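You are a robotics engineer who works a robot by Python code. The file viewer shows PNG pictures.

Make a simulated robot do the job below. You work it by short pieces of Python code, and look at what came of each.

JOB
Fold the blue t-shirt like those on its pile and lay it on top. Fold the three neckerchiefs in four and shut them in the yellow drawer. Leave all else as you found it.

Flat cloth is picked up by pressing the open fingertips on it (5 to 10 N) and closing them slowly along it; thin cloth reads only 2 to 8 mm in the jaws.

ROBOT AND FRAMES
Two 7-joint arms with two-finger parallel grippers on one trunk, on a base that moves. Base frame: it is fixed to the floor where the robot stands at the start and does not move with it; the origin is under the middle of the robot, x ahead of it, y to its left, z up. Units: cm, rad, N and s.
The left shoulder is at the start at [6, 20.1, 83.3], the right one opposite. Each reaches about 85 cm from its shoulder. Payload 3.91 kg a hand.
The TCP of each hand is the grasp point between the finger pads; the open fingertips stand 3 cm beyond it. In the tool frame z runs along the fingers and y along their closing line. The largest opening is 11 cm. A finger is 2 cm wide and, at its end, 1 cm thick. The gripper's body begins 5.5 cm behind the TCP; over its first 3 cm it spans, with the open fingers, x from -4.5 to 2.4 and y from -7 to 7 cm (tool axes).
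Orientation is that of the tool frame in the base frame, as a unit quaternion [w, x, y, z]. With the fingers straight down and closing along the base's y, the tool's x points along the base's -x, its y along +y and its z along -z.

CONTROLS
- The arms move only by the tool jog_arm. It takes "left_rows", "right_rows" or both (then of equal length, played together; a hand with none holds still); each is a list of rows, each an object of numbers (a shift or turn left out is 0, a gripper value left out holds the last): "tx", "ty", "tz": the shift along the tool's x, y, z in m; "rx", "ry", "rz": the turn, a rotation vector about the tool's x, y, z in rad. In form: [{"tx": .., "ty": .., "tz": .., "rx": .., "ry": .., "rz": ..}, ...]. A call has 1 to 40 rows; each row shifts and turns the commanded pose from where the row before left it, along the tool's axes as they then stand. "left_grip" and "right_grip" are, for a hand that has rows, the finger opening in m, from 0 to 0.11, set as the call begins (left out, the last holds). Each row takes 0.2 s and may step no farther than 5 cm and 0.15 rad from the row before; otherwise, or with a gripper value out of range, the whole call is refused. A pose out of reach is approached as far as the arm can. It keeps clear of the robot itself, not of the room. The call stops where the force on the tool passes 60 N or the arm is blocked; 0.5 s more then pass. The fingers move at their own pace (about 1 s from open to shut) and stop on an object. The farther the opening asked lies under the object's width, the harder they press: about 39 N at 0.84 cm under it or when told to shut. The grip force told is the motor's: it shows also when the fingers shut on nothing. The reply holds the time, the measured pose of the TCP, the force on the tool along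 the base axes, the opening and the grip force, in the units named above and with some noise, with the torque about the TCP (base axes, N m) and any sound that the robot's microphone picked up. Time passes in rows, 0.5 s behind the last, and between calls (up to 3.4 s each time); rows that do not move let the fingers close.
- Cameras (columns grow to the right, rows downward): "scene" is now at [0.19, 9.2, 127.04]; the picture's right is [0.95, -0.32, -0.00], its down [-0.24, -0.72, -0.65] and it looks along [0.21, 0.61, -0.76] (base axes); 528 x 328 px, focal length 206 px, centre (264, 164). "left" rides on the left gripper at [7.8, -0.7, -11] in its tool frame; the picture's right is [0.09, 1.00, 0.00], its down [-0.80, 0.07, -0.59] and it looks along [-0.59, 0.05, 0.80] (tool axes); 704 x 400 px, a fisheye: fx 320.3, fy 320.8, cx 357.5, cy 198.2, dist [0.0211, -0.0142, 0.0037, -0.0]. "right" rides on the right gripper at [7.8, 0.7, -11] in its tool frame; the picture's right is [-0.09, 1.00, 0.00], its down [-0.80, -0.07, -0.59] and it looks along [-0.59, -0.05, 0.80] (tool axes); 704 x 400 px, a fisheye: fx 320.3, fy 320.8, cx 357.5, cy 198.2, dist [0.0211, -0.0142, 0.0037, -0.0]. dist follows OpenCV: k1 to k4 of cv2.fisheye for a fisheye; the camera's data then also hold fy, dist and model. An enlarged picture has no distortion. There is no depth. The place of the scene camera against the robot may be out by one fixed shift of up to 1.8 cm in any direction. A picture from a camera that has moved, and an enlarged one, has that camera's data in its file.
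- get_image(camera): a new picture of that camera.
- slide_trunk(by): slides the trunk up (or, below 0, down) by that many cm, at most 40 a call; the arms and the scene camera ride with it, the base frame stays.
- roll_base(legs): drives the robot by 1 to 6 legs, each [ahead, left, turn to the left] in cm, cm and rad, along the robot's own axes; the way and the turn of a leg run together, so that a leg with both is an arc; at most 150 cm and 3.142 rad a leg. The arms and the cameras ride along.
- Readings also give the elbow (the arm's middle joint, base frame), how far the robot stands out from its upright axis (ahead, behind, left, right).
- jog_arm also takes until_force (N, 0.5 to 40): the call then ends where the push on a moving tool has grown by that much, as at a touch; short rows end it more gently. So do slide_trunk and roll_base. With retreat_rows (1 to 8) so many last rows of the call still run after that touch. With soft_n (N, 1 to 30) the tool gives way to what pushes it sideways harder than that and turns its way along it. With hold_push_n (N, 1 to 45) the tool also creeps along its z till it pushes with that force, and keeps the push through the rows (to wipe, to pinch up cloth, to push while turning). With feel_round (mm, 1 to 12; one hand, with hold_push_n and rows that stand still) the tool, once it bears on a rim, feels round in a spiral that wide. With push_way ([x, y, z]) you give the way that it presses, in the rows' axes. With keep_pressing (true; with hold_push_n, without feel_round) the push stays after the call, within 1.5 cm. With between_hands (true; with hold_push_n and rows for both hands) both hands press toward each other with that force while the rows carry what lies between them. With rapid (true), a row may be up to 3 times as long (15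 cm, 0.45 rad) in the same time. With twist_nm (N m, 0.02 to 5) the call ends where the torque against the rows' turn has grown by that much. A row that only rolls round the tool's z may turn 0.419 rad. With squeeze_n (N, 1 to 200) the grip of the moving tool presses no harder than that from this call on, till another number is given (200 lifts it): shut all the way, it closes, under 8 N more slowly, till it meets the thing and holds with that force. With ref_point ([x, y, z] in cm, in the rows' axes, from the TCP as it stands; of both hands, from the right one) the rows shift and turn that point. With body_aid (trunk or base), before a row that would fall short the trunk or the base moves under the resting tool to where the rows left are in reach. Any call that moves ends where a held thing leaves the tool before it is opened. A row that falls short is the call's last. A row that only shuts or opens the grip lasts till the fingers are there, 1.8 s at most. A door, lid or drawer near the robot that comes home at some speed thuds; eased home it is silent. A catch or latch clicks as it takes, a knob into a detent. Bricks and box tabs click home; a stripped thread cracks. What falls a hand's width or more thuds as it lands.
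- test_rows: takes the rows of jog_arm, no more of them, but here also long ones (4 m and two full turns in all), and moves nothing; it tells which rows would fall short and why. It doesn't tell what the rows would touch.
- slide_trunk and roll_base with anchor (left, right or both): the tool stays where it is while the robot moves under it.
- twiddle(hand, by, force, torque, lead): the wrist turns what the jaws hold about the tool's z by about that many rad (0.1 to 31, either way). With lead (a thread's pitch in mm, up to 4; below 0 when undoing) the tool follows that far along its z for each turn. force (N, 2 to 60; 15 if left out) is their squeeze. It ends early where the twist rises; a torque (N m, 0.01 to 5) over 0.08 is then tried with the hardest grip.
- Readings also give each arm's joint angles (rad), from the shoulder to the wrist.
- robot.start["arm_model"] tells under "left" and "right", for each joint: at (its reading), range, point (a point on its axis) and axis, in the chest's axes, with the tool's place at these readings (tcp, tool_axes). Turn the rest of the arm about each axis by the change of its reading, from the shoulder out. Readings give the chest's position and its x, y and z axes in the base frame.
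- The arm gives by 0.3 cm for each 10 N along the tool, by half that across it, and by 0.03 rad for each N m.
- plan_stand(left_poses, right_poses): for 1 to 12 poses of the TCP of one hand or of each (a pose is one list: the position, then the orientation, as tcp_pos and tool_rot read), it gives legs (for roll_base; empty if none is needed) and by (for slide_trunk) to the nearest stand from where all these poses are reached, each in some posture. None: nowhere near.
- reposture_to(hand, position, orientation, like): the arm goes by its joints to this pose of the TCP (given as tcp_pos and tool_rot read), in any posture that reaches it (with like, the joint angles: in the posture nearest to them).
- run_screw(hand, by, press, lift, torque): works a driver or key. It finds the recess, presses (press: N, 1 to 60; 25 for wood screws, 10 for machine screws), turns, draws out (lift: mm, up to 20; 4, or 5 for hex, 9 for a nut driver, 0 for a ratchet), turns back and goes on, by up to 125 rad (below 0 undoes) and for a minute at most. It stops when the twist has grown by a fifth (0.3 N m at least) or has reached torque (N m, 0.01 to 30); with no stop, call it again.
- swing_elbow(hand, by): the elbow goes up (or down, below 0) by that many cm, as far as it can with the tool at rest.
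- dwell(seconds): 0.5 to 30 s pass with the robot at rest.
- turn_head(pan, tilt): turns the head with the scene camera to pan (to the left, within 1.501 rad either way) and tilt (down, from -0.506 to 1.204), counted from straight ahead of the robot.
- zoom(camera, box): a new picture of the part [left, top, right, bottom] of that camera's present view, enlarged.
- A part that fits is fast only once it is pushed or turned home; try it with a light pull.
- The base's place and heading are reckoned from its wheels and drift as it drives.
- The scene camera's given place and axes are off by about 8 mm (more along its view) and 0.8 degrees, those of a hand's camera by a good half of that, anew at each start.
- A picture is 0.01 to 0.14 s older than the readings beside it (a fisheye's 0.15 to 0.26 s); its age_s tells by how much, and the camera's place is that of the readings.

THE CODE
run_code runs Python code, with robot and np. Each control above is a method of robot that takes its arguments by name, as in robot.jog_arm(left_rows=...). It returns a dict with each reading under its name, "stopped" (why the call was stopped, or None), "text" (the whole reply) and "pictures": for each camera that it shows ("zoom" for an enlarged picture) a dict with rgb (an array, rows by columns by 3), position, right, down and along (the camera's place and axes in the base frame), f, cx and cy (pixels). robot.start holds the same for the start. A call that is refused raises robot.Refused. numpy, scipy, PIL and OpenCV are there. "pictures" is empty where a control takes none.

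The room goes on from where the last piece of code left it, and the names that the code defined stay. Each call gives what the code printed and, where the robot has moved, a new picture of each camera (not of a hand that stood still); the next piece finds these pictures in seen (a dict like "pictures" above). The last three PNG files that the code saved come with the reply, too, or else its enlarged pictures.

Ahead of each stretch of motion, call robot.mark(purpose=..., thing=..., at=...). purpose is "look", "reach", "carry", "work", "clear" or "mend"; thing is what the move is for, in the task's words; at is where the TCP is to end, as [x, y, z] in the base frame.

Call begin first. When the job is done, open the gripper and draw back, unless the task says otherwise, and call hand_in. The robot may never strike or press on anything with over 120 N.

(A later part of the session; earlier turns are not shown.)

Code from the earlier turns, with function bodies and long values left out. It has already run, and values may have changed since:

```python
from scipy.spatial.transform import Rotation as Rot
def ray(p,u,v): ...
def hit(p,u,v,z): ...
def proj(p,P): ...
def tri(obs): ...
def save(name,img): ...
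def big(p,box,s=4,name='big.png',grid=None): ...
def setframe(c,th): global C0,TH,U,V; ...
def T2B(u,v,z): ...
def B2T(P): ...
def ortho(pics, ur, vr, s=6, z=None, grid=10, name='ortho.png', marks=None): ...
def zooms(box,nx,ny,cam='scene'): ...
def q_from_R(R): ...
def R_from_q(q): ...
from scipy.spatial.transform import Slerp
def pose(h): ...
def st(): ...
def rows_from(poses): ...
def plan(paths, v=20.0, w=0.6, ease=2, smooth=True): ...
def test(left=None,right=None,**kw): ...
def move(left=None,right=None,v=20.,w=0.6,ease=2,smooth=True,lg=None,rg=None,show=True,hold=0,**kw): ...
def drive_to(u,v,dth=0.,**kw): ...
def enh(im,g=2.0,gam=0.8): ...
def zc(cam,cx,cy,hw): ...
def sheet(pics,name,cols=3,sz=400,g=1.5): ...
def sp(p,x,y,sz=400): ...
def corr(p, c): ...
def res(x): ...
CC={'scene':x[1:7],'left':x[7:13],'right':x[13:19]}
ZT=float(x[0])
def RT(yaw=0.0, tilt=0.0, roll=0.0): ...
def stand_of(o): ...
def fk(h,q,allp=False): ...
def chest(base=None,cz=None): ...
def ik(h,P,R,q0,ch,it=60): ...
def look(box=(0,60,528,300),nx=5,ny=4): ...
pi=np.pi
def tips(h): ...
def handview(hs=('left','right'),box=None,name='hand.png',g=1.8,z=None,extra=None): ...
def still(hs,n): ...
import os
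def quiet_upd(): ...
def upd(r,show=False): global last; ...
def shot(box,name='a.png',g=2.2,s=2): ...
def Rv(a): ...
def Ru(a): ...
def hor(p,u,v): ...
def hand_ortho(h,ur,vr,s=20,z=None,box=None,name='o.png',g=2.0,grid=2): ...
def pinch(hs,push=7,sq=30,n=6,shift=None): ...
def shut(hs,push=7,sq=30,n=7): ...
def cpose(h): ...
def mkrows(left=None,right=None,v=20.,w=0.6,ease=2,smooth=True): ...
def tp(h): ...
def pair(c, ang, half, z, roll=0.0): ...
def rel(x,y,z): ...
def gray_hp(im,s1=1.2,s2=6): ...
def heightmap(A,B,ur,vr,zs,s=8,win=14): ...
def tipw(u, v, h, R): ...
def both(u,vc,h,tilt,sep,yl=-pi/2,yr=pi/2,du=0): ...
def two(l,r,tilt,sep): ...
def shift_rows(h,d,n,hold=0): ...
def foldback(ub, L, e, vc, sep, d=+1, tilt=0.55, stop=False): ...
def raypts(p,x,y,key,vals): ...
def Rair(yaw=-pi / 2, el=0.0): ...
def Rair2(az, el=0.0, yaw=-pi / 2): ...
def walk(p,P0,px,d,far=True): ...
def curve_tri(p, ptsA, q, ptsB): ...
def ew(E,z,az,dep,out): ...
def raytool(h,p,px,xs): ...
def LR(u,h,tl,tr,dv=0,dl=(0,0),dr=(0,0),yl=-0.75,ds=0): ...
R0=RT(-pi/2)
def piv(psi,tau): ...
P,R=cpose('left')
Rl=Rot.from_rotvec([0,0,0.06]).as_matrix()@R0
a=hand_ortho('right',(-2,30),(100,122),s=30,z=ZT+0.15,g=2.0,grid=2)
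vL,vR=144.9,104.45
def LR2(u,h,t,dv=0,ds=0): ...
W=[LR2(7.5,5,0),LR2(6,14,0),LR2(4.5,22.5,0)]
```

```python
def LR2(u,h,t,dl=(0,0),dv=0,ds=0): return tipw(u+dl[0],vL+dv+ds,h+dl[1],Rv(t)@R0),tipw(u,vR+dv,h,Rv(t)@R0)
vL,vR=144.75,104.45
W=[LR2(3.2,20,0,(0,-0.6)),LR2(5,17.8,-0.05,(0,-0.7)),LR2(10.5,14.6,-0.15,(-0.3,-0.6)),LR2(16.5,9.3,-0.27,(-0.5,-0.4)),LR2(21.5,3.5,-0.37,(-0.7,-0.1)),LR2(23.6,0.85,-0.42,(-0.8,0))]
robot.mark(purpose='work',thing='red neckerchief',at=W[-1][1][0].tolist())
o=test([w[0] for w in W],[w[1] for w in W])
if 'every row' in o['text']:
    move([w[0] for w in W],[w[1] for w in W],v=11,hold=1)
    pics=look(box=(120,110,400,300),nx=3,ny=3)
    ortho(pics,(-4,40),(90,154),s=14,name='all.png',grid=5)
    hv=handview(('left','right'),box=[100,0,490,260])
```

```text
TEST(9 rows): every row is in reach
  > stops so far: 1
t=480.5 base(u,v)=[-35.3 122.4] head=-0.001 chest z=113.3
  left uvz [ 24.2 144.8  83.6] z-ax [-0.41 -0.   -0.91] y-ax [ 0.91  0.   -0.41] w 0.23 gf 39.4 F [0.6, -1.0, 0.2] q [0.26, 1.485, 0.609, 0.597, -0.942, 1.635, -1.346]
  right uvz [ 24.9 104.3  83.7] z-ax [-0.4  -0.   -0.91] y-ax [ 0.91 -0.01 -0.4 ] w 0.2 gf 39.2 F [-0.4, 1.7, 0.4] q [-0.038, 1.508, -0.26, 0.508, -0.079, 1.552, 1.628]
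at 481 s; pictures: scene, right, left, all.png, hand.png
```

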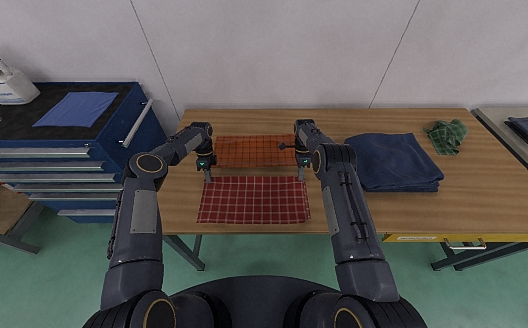

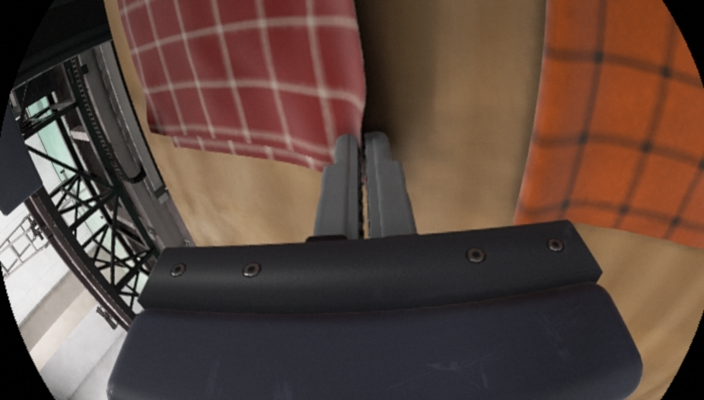

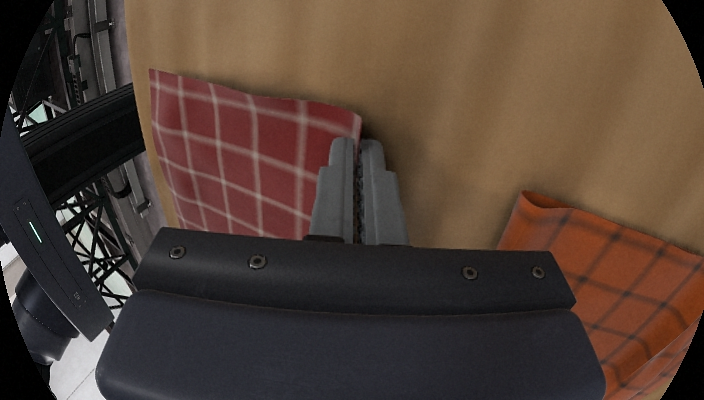

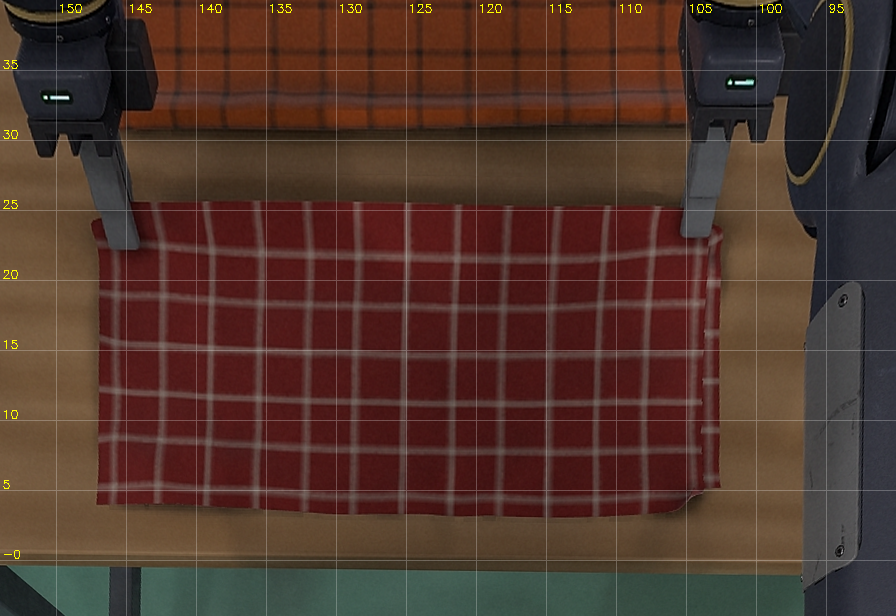

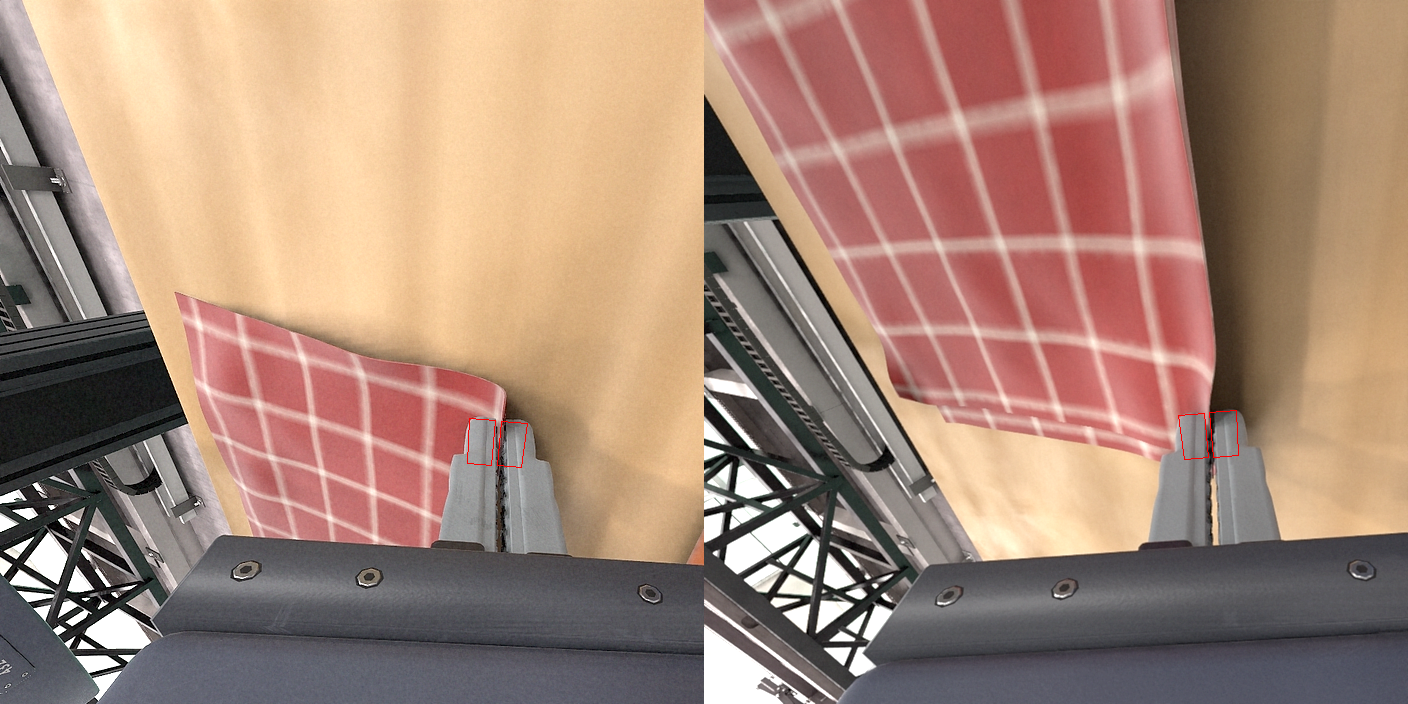

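```python
robot.mark(purpose='clear',thing='red neckerchief',at=T2B(24,144,100).tolist())
W=[LR2(25.0,1.5,-0.38,(-0.5,0))]
move([w[0] for w in W],[w[1] for w in W],v=3,lg=3.5,rg=3.5,hold=1,show=False)
L=[tipw(25.5,144.8,7,Rv(-0.2)@R0),tipw(22,138,20,RT(-0.3))]; Rr=[tipw(26,104.4,7,Rv(-0.2)@R0),tipw(16,102,23,Rair2(0.3,1.0))]
o=test(L,Rr)
move(L,Rr,v=20,w=0.7,lg=5,rg=3.5)
pics=look(box=(120,110,400,300),nx=3,ny=3)
ortho(pics,(-4,58),(90,154),s=13,name='all.png',grid=5)
print(B2T([0,0,0]))
```

```text
> stops so far: 1
TEST(13 rows): every row is in reach
  > stops so far: 1
t=486.3 base(u,v)=[-35.3 122.4] head=-0.001 chest z=113.2
  left uvz [ 21.8 138.  103.1] z-ax [ 0.   -0.01 -1.  ] y-ax [ 0.3   0.95 -0.  ] w 5.03 gf 0.0 F [0.1, 0.1, 0.0] q [0.18, 0.864, 0.588, 1.3, -0.812, 1.286, 0.274]
  right uvz [ 15.5 100.5 105.7] z-ax [ 0.16  0.51 -0.84] y-ax [ 0.96 -0.3   0.  ] w 3.5 gf 0.1 F [0.4, 0.0, 0.2] q [0.164, 0.476, -0.044, 1.656, 0.311, 0.909, 1.454]
[-62.28042219 -18.69388016   0.        ]
at 486 s; pictures: scene, right, left, all.png
```

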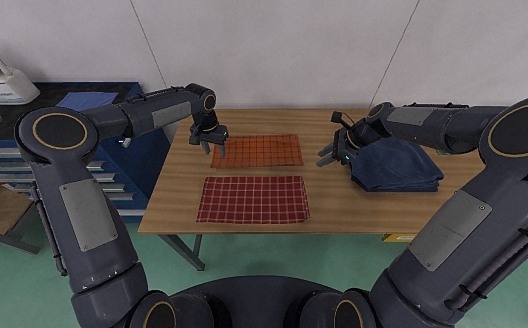

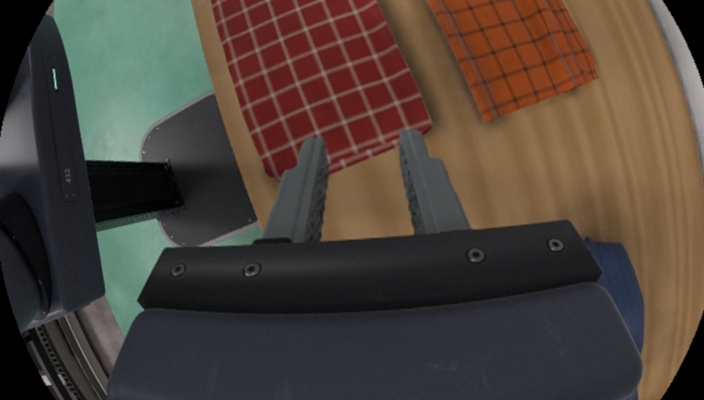

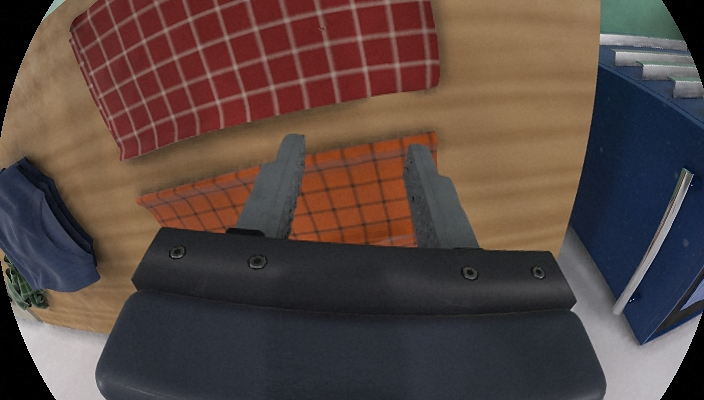

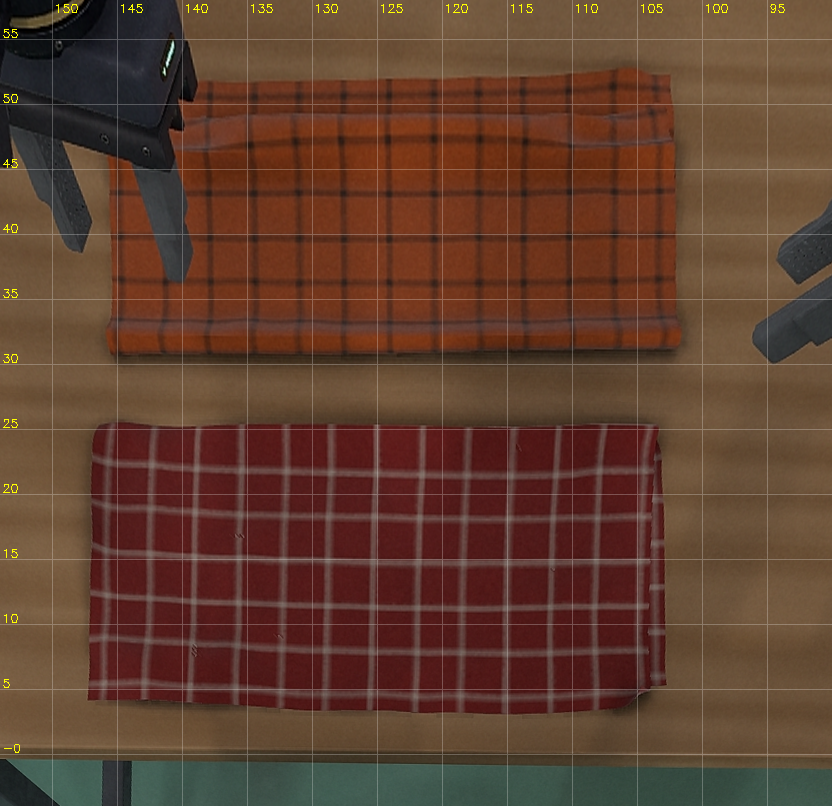

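```python
robot.mark(purpose='reach',thing='green neckerchief',at=T2B(37.7,33,83).tolist())
drive_to(-30.5,25)
pics=look(box=(130,90,400,300),nx=3,ny=3)
ortho(pics,(-12,78),(-15,75),s=10,name='all.png',grid=5)
zs=shot([225,115,300,170],'green_s.png',g=2.4,s=2)
```

```text
leg [ 4.8870e+00 -9.7392e+01  1.0000e-03]
  > stops so far: 1
t=491.5 base(u,v)=[-30.   24.5] head=-0.006 chest z=113.2
  left uvz [ 26.7  39.6 103.1] z-ax [ 0.   -0.01 -1.  ] y-ax [ 0.3   0.95 -0.  ] w 5.03 gf 0.1 F [0.3, 0.1, 0.1] q [0.18, 0.864, 0.586, 1.3, -0.813, 1.286, 0.272]
  right uvz [ 20.2   2.2 105.7] z-ax [ 0.16  0.51 -0.84] y-ax [ 0.95 -0.3   0.  ] w 3.5 gf 0.1 F [0.0, 0.2, 0.4] q [0.164, 0.476, -0.042, 1.656, 0.311, 0.908, 1.456]
at 491 s; pictures: scene, right, left, all.png, green_s.png
```

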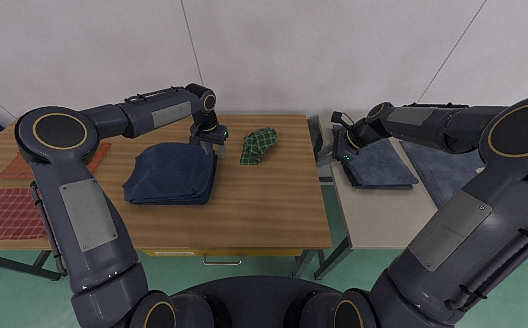

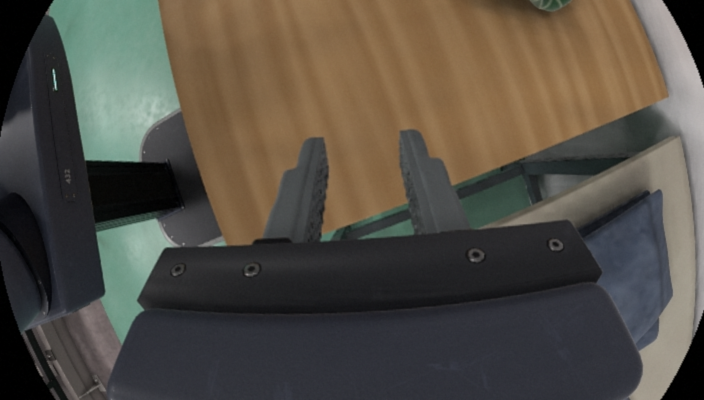

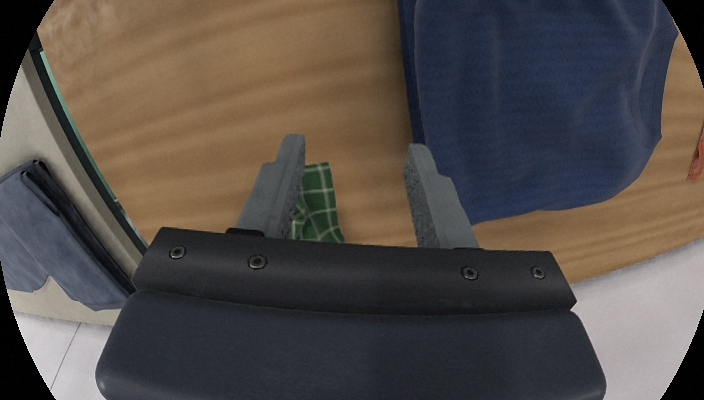

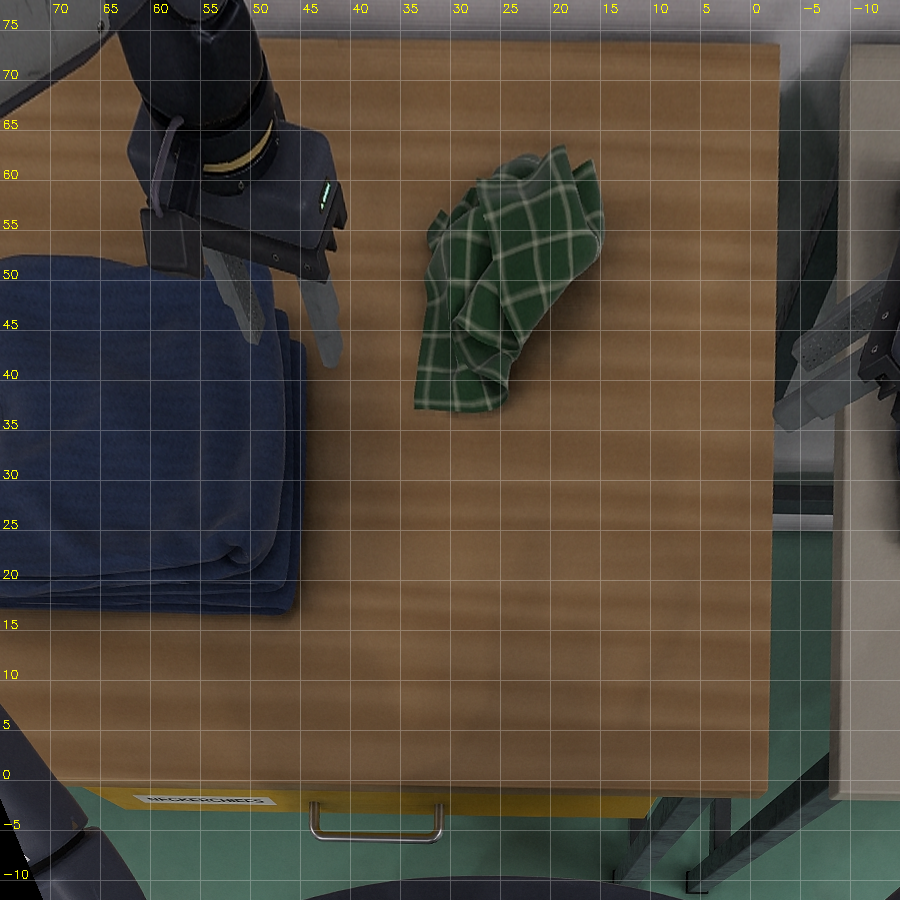

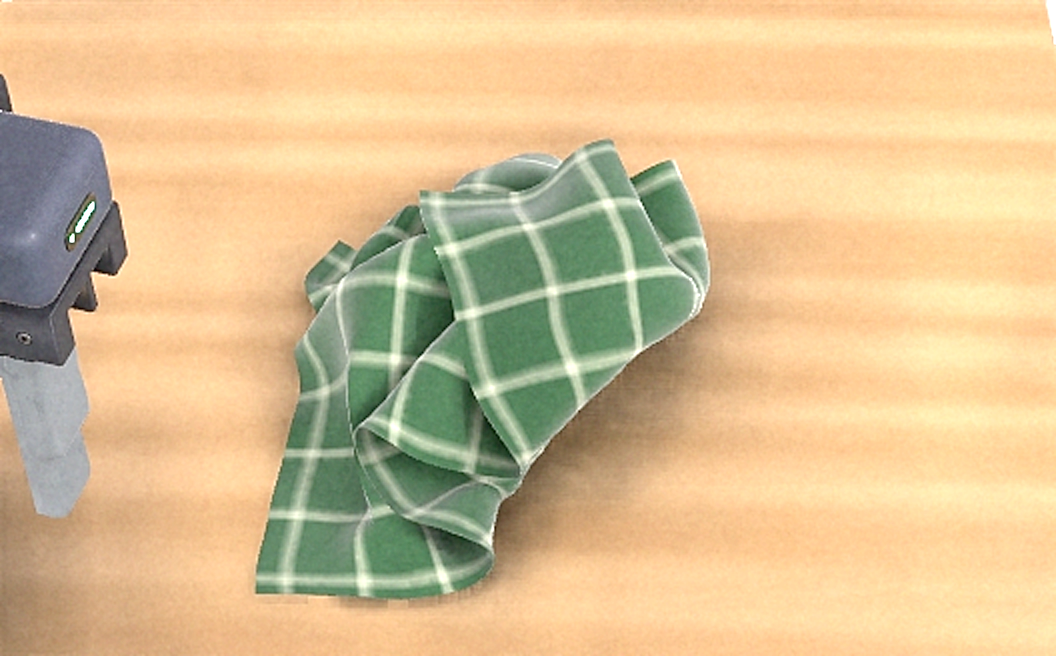

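```python
RG=RT(-0.09,0.0)
L=[tipw(38.2,31.8,6,RG)]
o=test(L)
move(L,v=20,lg=4.2)
hv=handview(('left',),z=ZT+0.1,box=[230,0,490,260])
a=hand_ortho('left',(32,48),(22,38),s=45,z=ZT+0.15,g=2.0,grid=1,box=[230,0,490,260]); save('g_o.png',a)
```

```text
TEST(5 rows): every row is in reach
  > stops so far: 1
t=493.9 base(u,v)=[-30.   24.5] head=-0.006 chest z=113.2
  left uvz [38.3 31.9 89.1] z-ax [-0. -0. -1.] y-ax [ 0.1  1.  -0. ] w 4.17 gf 0.1 F [-0.1, 0.5, -0.2] q [-0.068, 1.499, 0.457, 0.435, -0.826, 1.36, 0.271]
  right uvz [ 20.2   2.1 105.6] z-ax [ 0.17  0.51 -0.84] y-ax [ 0.95 -0.3   0.  ] w 3.5 gf 0.2 F [-0.1, -0.1, 0.6] q [0.164, 0.475, -0.044, 1.658, 0.311, 0.908, 1.454]
at 494 s; pictures: scene, left, hand.png, g_o.png
```

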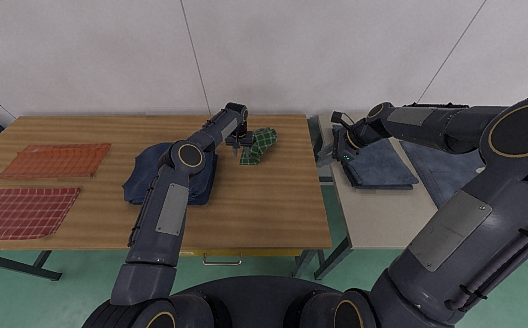

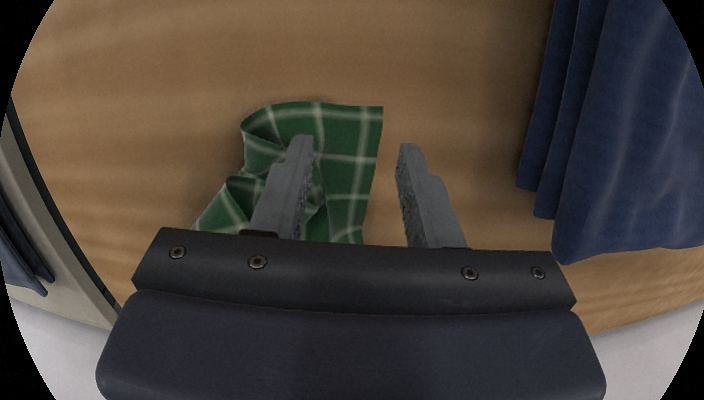

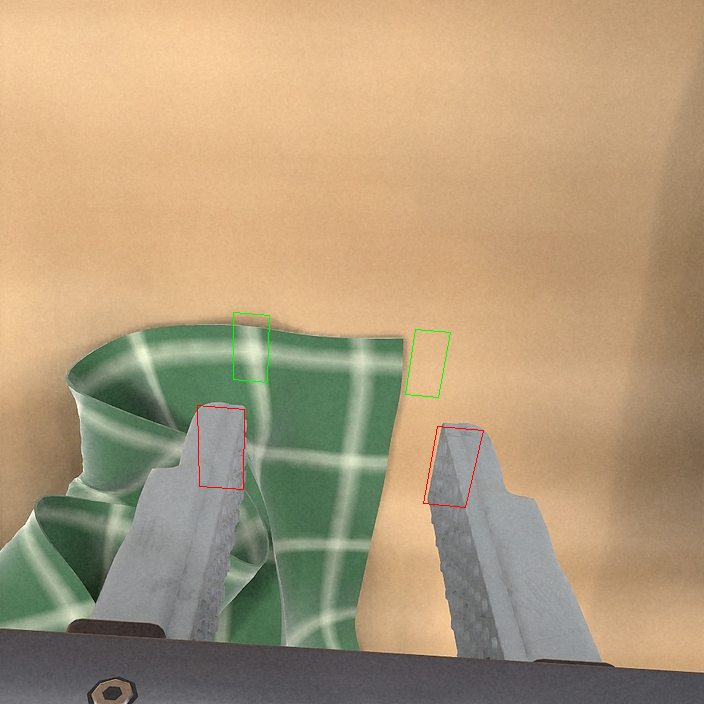

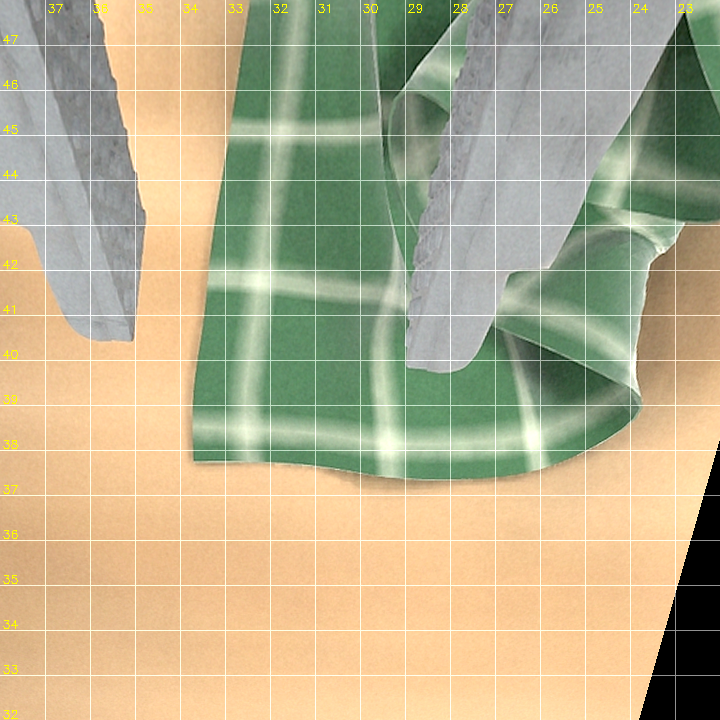

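```python
RG=RT(-0.05,0.0)
move([tipw(38.7,31.2,2,RG),tipw(38.7,31.2,0.3,RG)],v=9,show=False)
pinch(['left'],push=8,n=4)
hv=handview(('left',),z=ZT+0.1,box=[260,30,460,230],name='h1.png')
shut(['left'],push=8,sq=7.5,n=8)
shut(['left'],push=5,sq=30,n=3)
hv=handview(('left',),z=ZT+0.1,box=[260,30,460,230])
```

```text
> stops so far: 1
  > stops so far: 1
t=497.1 base(u,v)=[-30.   24.5] head=-0.006 chest z=113.2
  left uvz [38.7 31.2 83.1] z-ax [ 0. -0. -1.] y-ax [ 0.04  1.   -0.  ] w 4.17 gf 0.0 F [-2.3, -0.4, 9.5] q [-0.096, 1.691, 0.44, 0.199, -0.81, 1.349, 0.239]
  right uvz [ 20.2   2.1 105.6] z-ax [ 0.17  0.51 -0.84] y-ax [ 0.95 -0.3   0.  ] w 3.5 gf 0.0 F [0.1, -0.4, 0.1] q [0.164, 0.478, -0.044, 1.656, 0.311, 0.908, 1.456]
  > stops so far: 1
t=502.1 base(u,v)=[-30.   24.5] head=-0.006 chest z=113.2
  left uvz [38.7 31.1 83.1] z-ax [ 0. -0. -1.] y-ax [ 0.05  1.   -0.  ] w 0.23 gf 8.7 F [0.7, -1.6, 7.1] q [-0.091, 1.677, 0.435, 0.23, -0.808, 1.333, 0.253]
  right uvz [ 20.2   2.1 105.6] z-ax [ 0.17  0.51 -0.84] y-ax [ 0.95 -0.3   0.  ] w 3.5 gf 0.0 F [0.2, -0.3, 0.3] q [0.164, 0.476, -0.044, 1.656, 0.311, 0.908, 1.456]
  > stops so far: 1
t=502.8 base(u,v)=[-30.   24.5] head=-0.006 chest z=113.2
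  left uvz [38.7 31.1 83.1] z-ax [ 0.    0.01 -1.  ] y-ax [0.04 1.   0.01] w 0.2 gf 39.3 F [0.8, -0.2, 5.5] q [-0.093, 1.676, 0.429, 0.237, -0.812, 1.332, 0.262]
  right uvz [ 20.2   2.1 105.6] z-ax [ 0.17  0.51 -0.84] y-ax [ 0.95 -0.3   0.  ] w 3.5 gf 0.1 F [0.3, -0.3, 0.2] q [0.164, 0.476, -0.044, 1.656, 0.311, 0.908, 1.456]
at 503 s; pictures: scene, left, h1.png, hand.png
```

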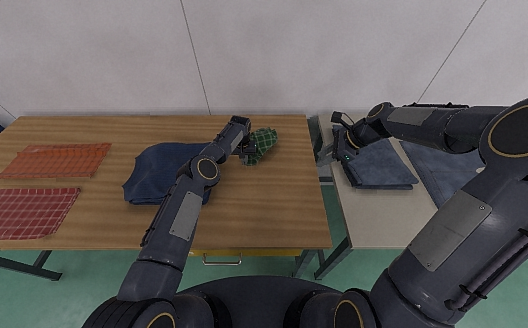

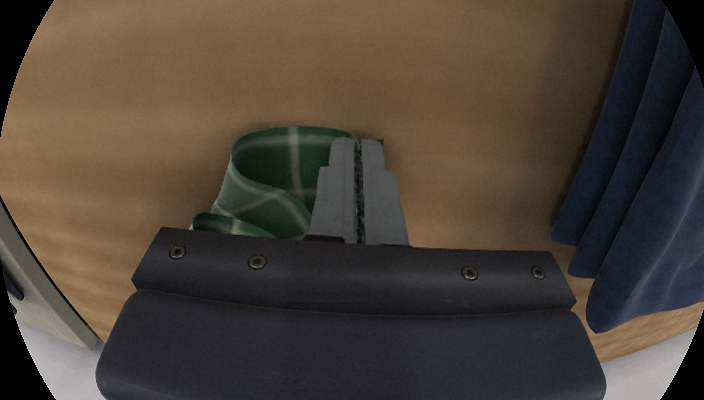

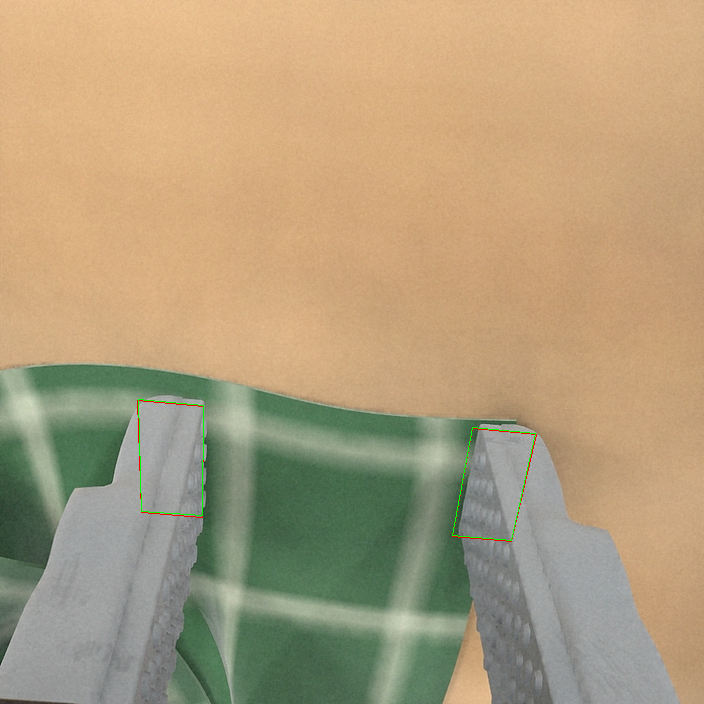

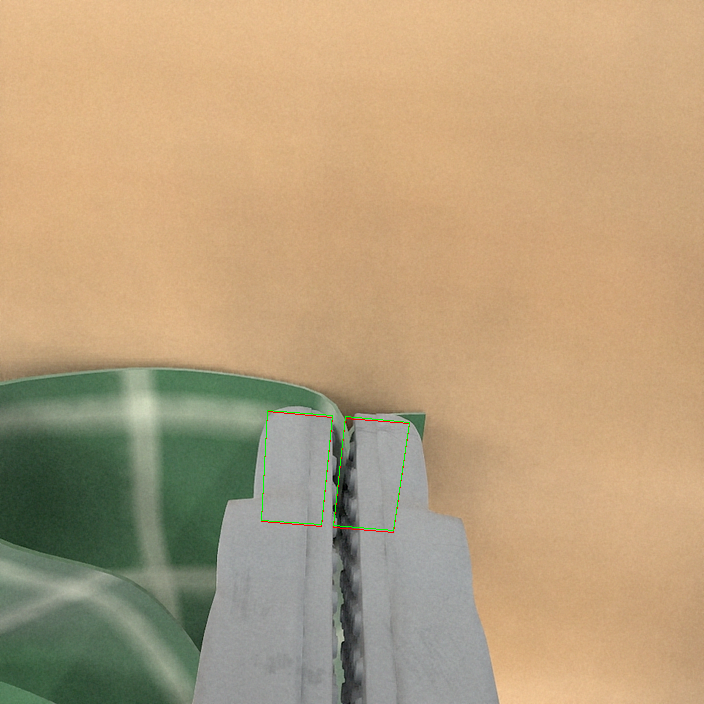

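```python
L=[tipw(37.5,30.5,8,Rv(0.15)@RT(-0.2)),tipw(35,28,28,Rv(0.4)@RT(-0.7)),tipw(29,27,46,Rv(0.6)@RT(-1.25)),tipw(22,28,58.5,Rv(0.65)@RT(-pi/2))]
sl=Slerp([0,1],Rot.from_matrix([pose('right')[1],Rair2(0.15,0.1)]))
Rr=[tipw(20.7,4,25,sl(0.15).as_matrix()),tipw(20.5,5,31,sl(0.45).as_matrix()),tipw(20.5,8,38,sl(0.75).as_matrix()),tipw(20.5,14,44,sl(1).as_matrix())]
robot.mark(purpose='work',thing='green neckerchief',at=L[-1][0].tolist())
o=test(L,Rr)
if 'every row' in o['text']:
    move(L,Rr,v=20,w=0.6,hold=8,rg=1.6)
    zs=shot([190,30,350,230],'g_s.png',g=2.4,s=2)
    hv=handview(('right',),box=[260,0,460,200]); zr=hv['right']
```

```text
TEST(16 rows): every row is in reach
  > stops so far: 1
t=508.7 base(u,v)=[-30.   24.5] head=-0.006 chest z=113.2
  left uvz [ 20.2  28.3 141. ] z-ax [ 0.6 -0.  -0.8] y-ax [0.8 0.  0.6] w 0.2 gf 39.1 F [-0.7, -0.9, -1.2] q [-0.34, 0.457, 0.728, 1.025, -1.012, 1.588, -0.801]
  right uvz [ 20.   11.1 124.4] z-ax [ 0.15  0.98 -0.1 ] y-ax [ 0.99 -0.15  0.  ] w 1.65 gf 0.2 F [0.1, -0.2, 0.2] q [0.394, 0.44, 0.29, 1.6, 1.054, 1.314, 1.133]
at 510 s; pictures: scene, right, left, g_s.png, hand.png
```

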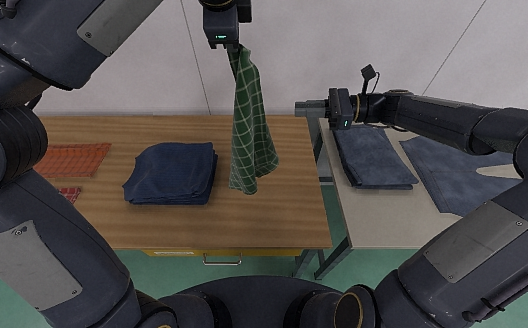

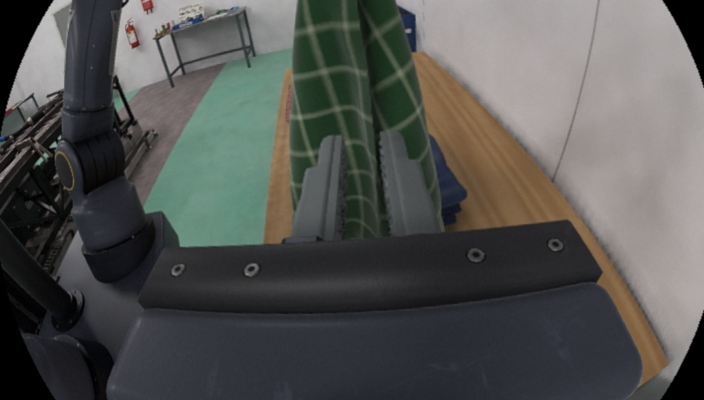

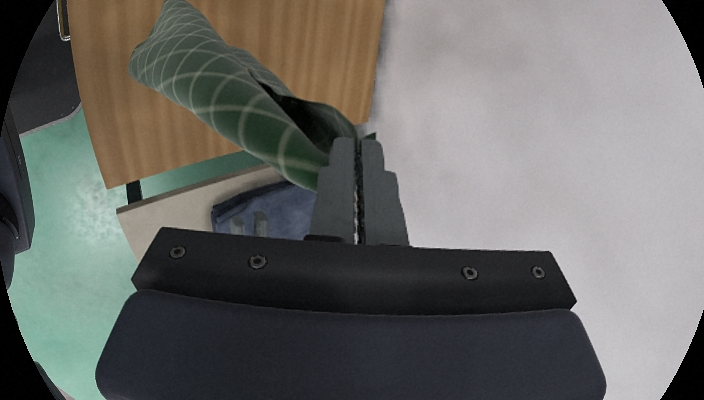

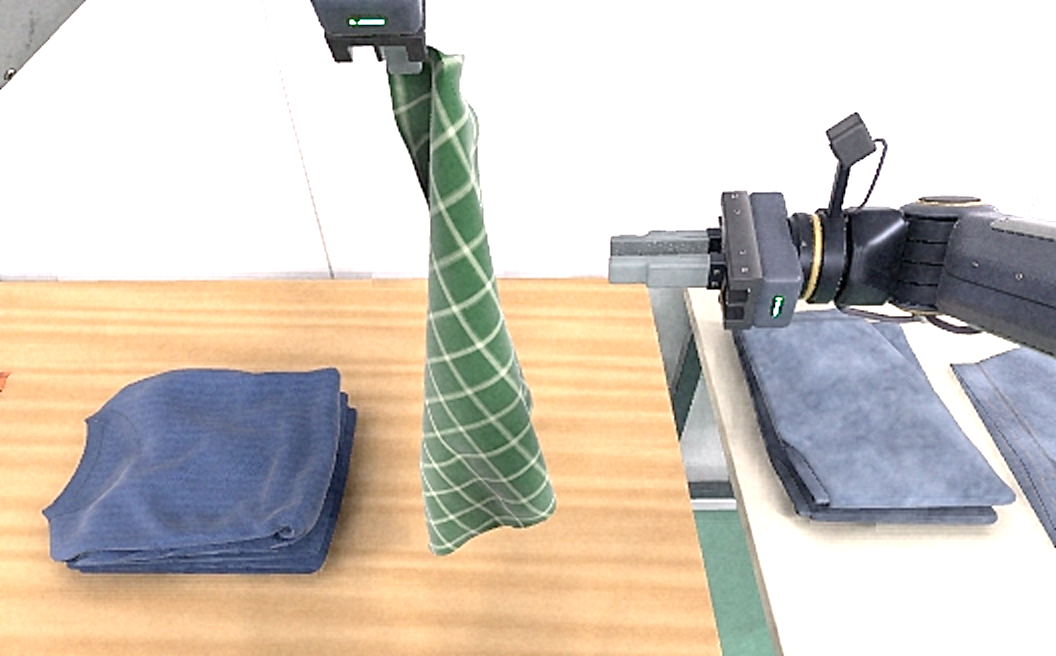

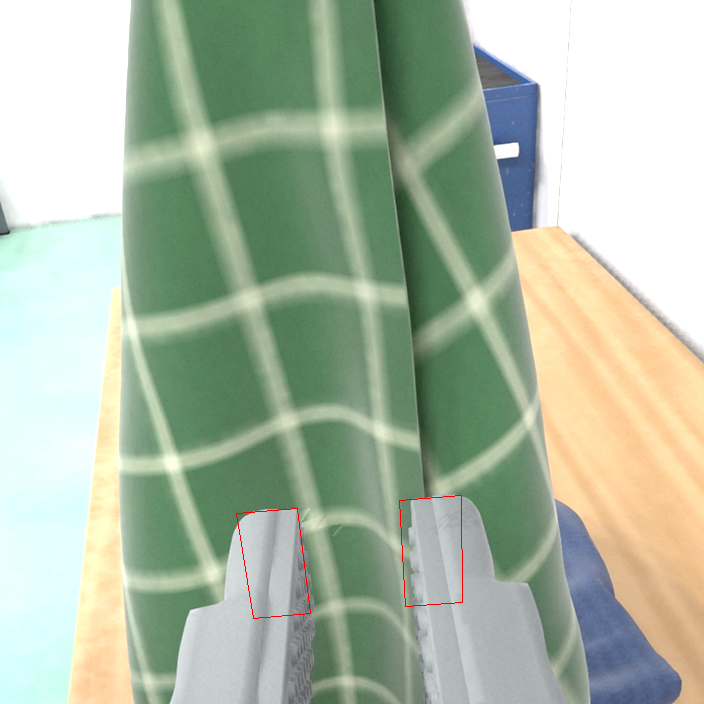

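```python
def Rz(a): return Rot.from_rotvec([0,0,a]).as_matrix()
RH=Rv(0.65)@RT(-pi/2)
L=[tipw(23,27,58.5,Rz(-1.3)@RH)]; Rr=[tipw(20,16,46,Rair2(0.1,0.1))]
robot.mark(purpose='reach',thing='green neckerchief',at=tipw(20,26,46,Rair2(0.1,0.1))[0].tolist())
o=test(L,Rr)
if 'every row' in o['text']:
    move(L,Rr,v=10,w=0.45,hold=6)
    zs=shot([190,30,350,230],'g_s.png',g=2.4,s=2)
    hv=handview(('right',),box=[260,0,460,200]); zr=hv['right']
```

```text
TEST(11 rows): every row is in reach
  > stops so far: 1
t=516.2 base(u,v)=[-30.   24.5] head=-0.006 chest z=113.2
  left uvz [ 22.5  28.8 141. ] z-ax [ 0.16 -0.58 -0.8 ] y-ax [ 0.21 -0.77  0.6 ] w 0.2 gf 39.1 F [-0.4, -1.3, -0.8] q [-0.047, 0.674, 1.065, 0.641, -0.546, 1.723, -2.189]
  right uvz [ 19.7  13.  126.4] z-ax [ 0.1   0.99 -0.1 ] y-ax [ 0.99 -0.1  -0.  ] w 1.65 gf 0.1 F [0.0, -0.5, 0.2] q [0.351, 0.431, 0.309, 1.573, 1.045, 1.319, 1.196]
at 516 s; pictures: scene, right, left, g_s.png, hand.png
```

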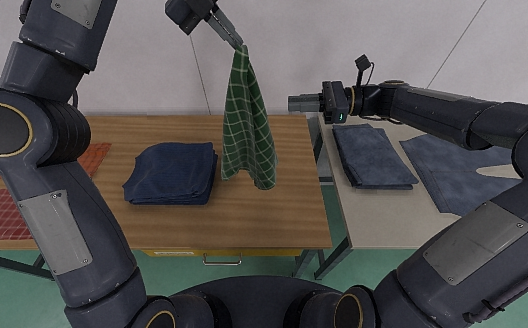

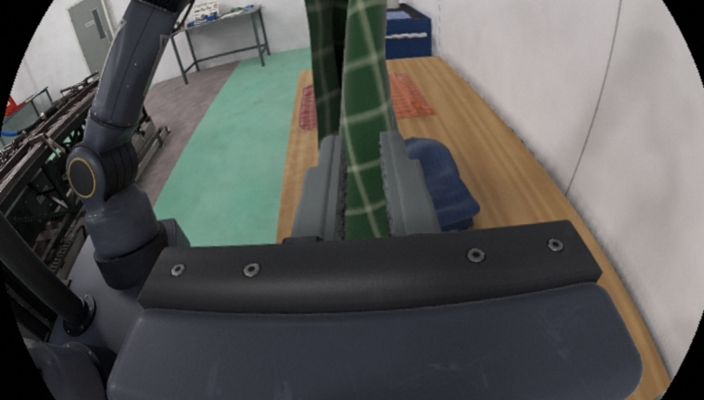

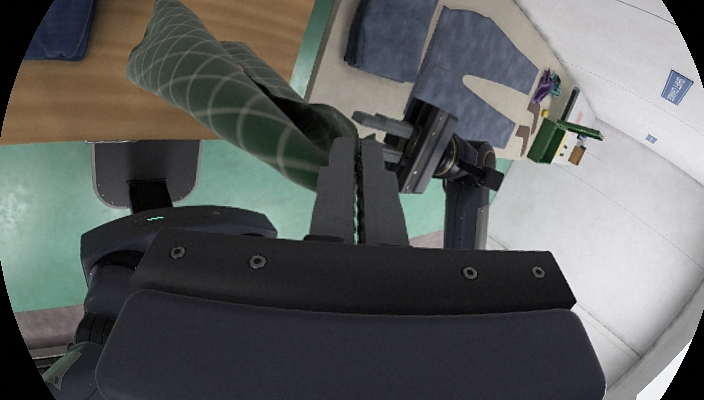

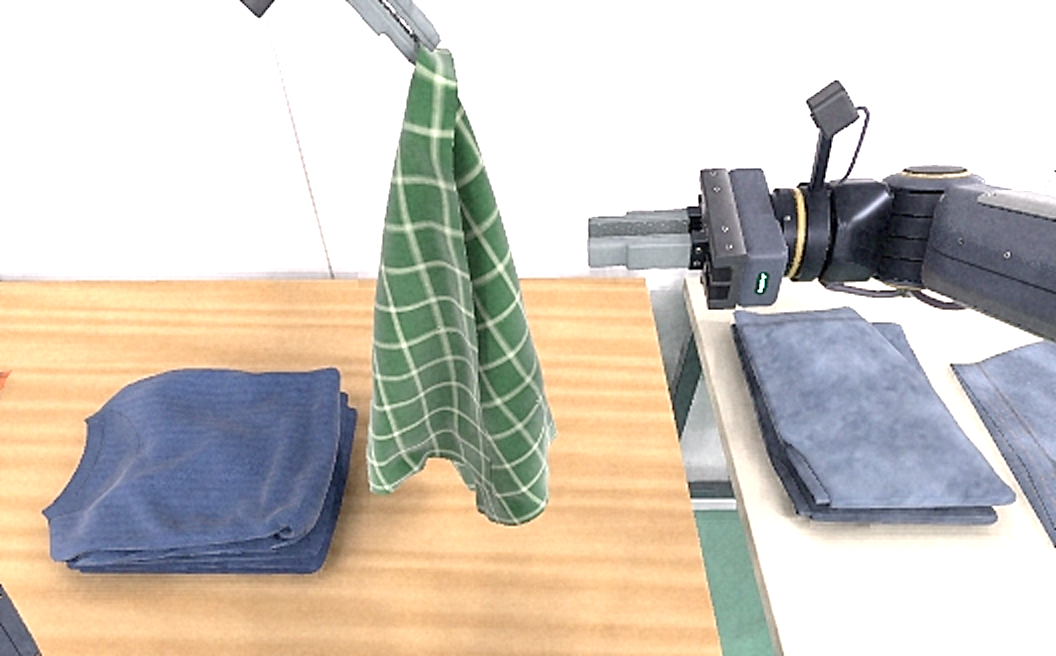

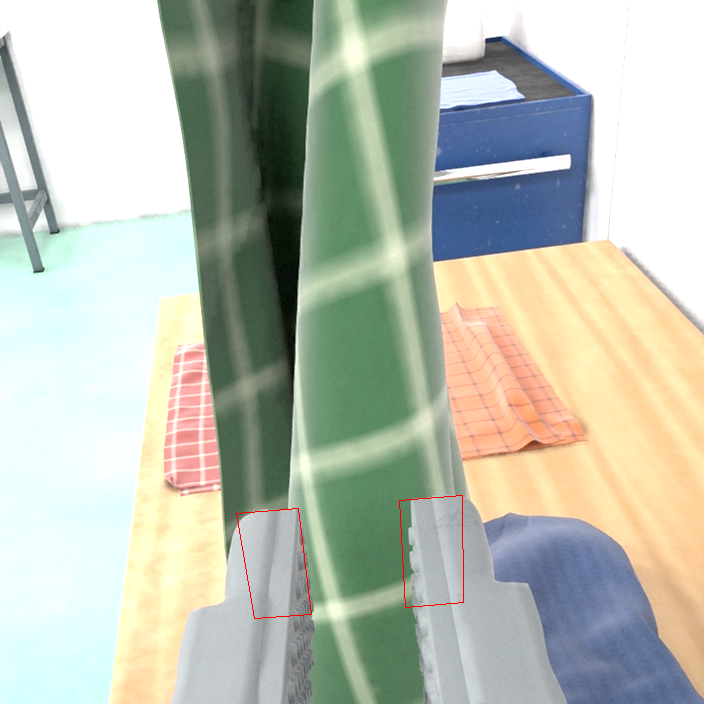

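```python
zs=shot([215,40,295,200],'g_s.png',g=2.4,s=2)
zs0=shot([190,30,350,230],'tmp.png',g=2.4,s=2); os.remove('tmp.png')
zr2=corr(robot.zoom(camera='right',box=[270,0,400,130])['pictures']['zoom'],CC['right']); save('r1.png',enh(zr2['rgb'],2.2))
E=curve_tri(zr,[(168,60),(198,252),(216,412),(226,530)],zs0,[(455/2,60/2),(457/2,100/2),(457/2,180/2),(468/2,265/2),(476/2,330/2),(478/2,400/2),(476/2,490/2)])
for x,e in E: print('edge',x.round(1),round(e,2),(2*proj(zs0,T2B(*x))).round(0))
E2=curve_tri(zr,[(215,50),(228,240),(243,395),(254,505)],zs0,[(436/2,60/2),(438/2,100/2),(440/2,180/2),(450/2,265/2),(459/2,330/2),(463/2,400/2),(465/2,470/2)])
for x,e in E2: print('line1',x.round(1),round(e,2),(2*proj(zs0,T2B(*x))).round(0))
for px in [(313,30),(302,250),(294,420),(288,510)]: print('belly',raypts(zr,*px,'v',[23,25,27]))
zl=corr(robot.zoom(camera='left',box=[110,0,400,220])['pictures']['zoom'],CC['left']); save('l1.png',enh(zl['rgb'],2.2))
```

```text
edge [ 17.9  25.9 132. ] 0.01 [457. 182.]
edge [ 17.8  25.6 128.3] 0.02 [463. 230.]
edge [ 17.6  25.4 124.6] 0.02 [469. 276.]
edge [ 17.2  25.2 121.3] 0.02 [474. 313.]
line1 [ 18.9  27.  131.9] 0.02 [440. 175.]
line1 [ 18.5  26.9 128.1] 0.03 [445. 227.]
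line1 [ 18.3  26.8 124.4] 0.03 [451. 272.]
line1 [ 18.1  26.6 121.2] 0.02 [456. 307.]
belly [array([ 20.7,  23. , 132.5]), array([ 20.9,  25. , 132.3]), array([ 21.,  27., 132.])]
belly [array([ 20.1,  23. , 128.9]), array([ 20.2,  25. , 128.3]), array([ 20.2,  27. , 127.7])]
belly [array([ 19.5,  23. , 125.3]), array([ 19.5,  25. , 124.3]), array([ 19.5,  27. , 123.4])]
belly [array([ 19.,  23., 123.]), array([ 19. ,  25. , 121.8]), array([ 19. ,  27. , 120.6])]
at 516 s; pictures: g_s.png, r1.png, l1.png
```

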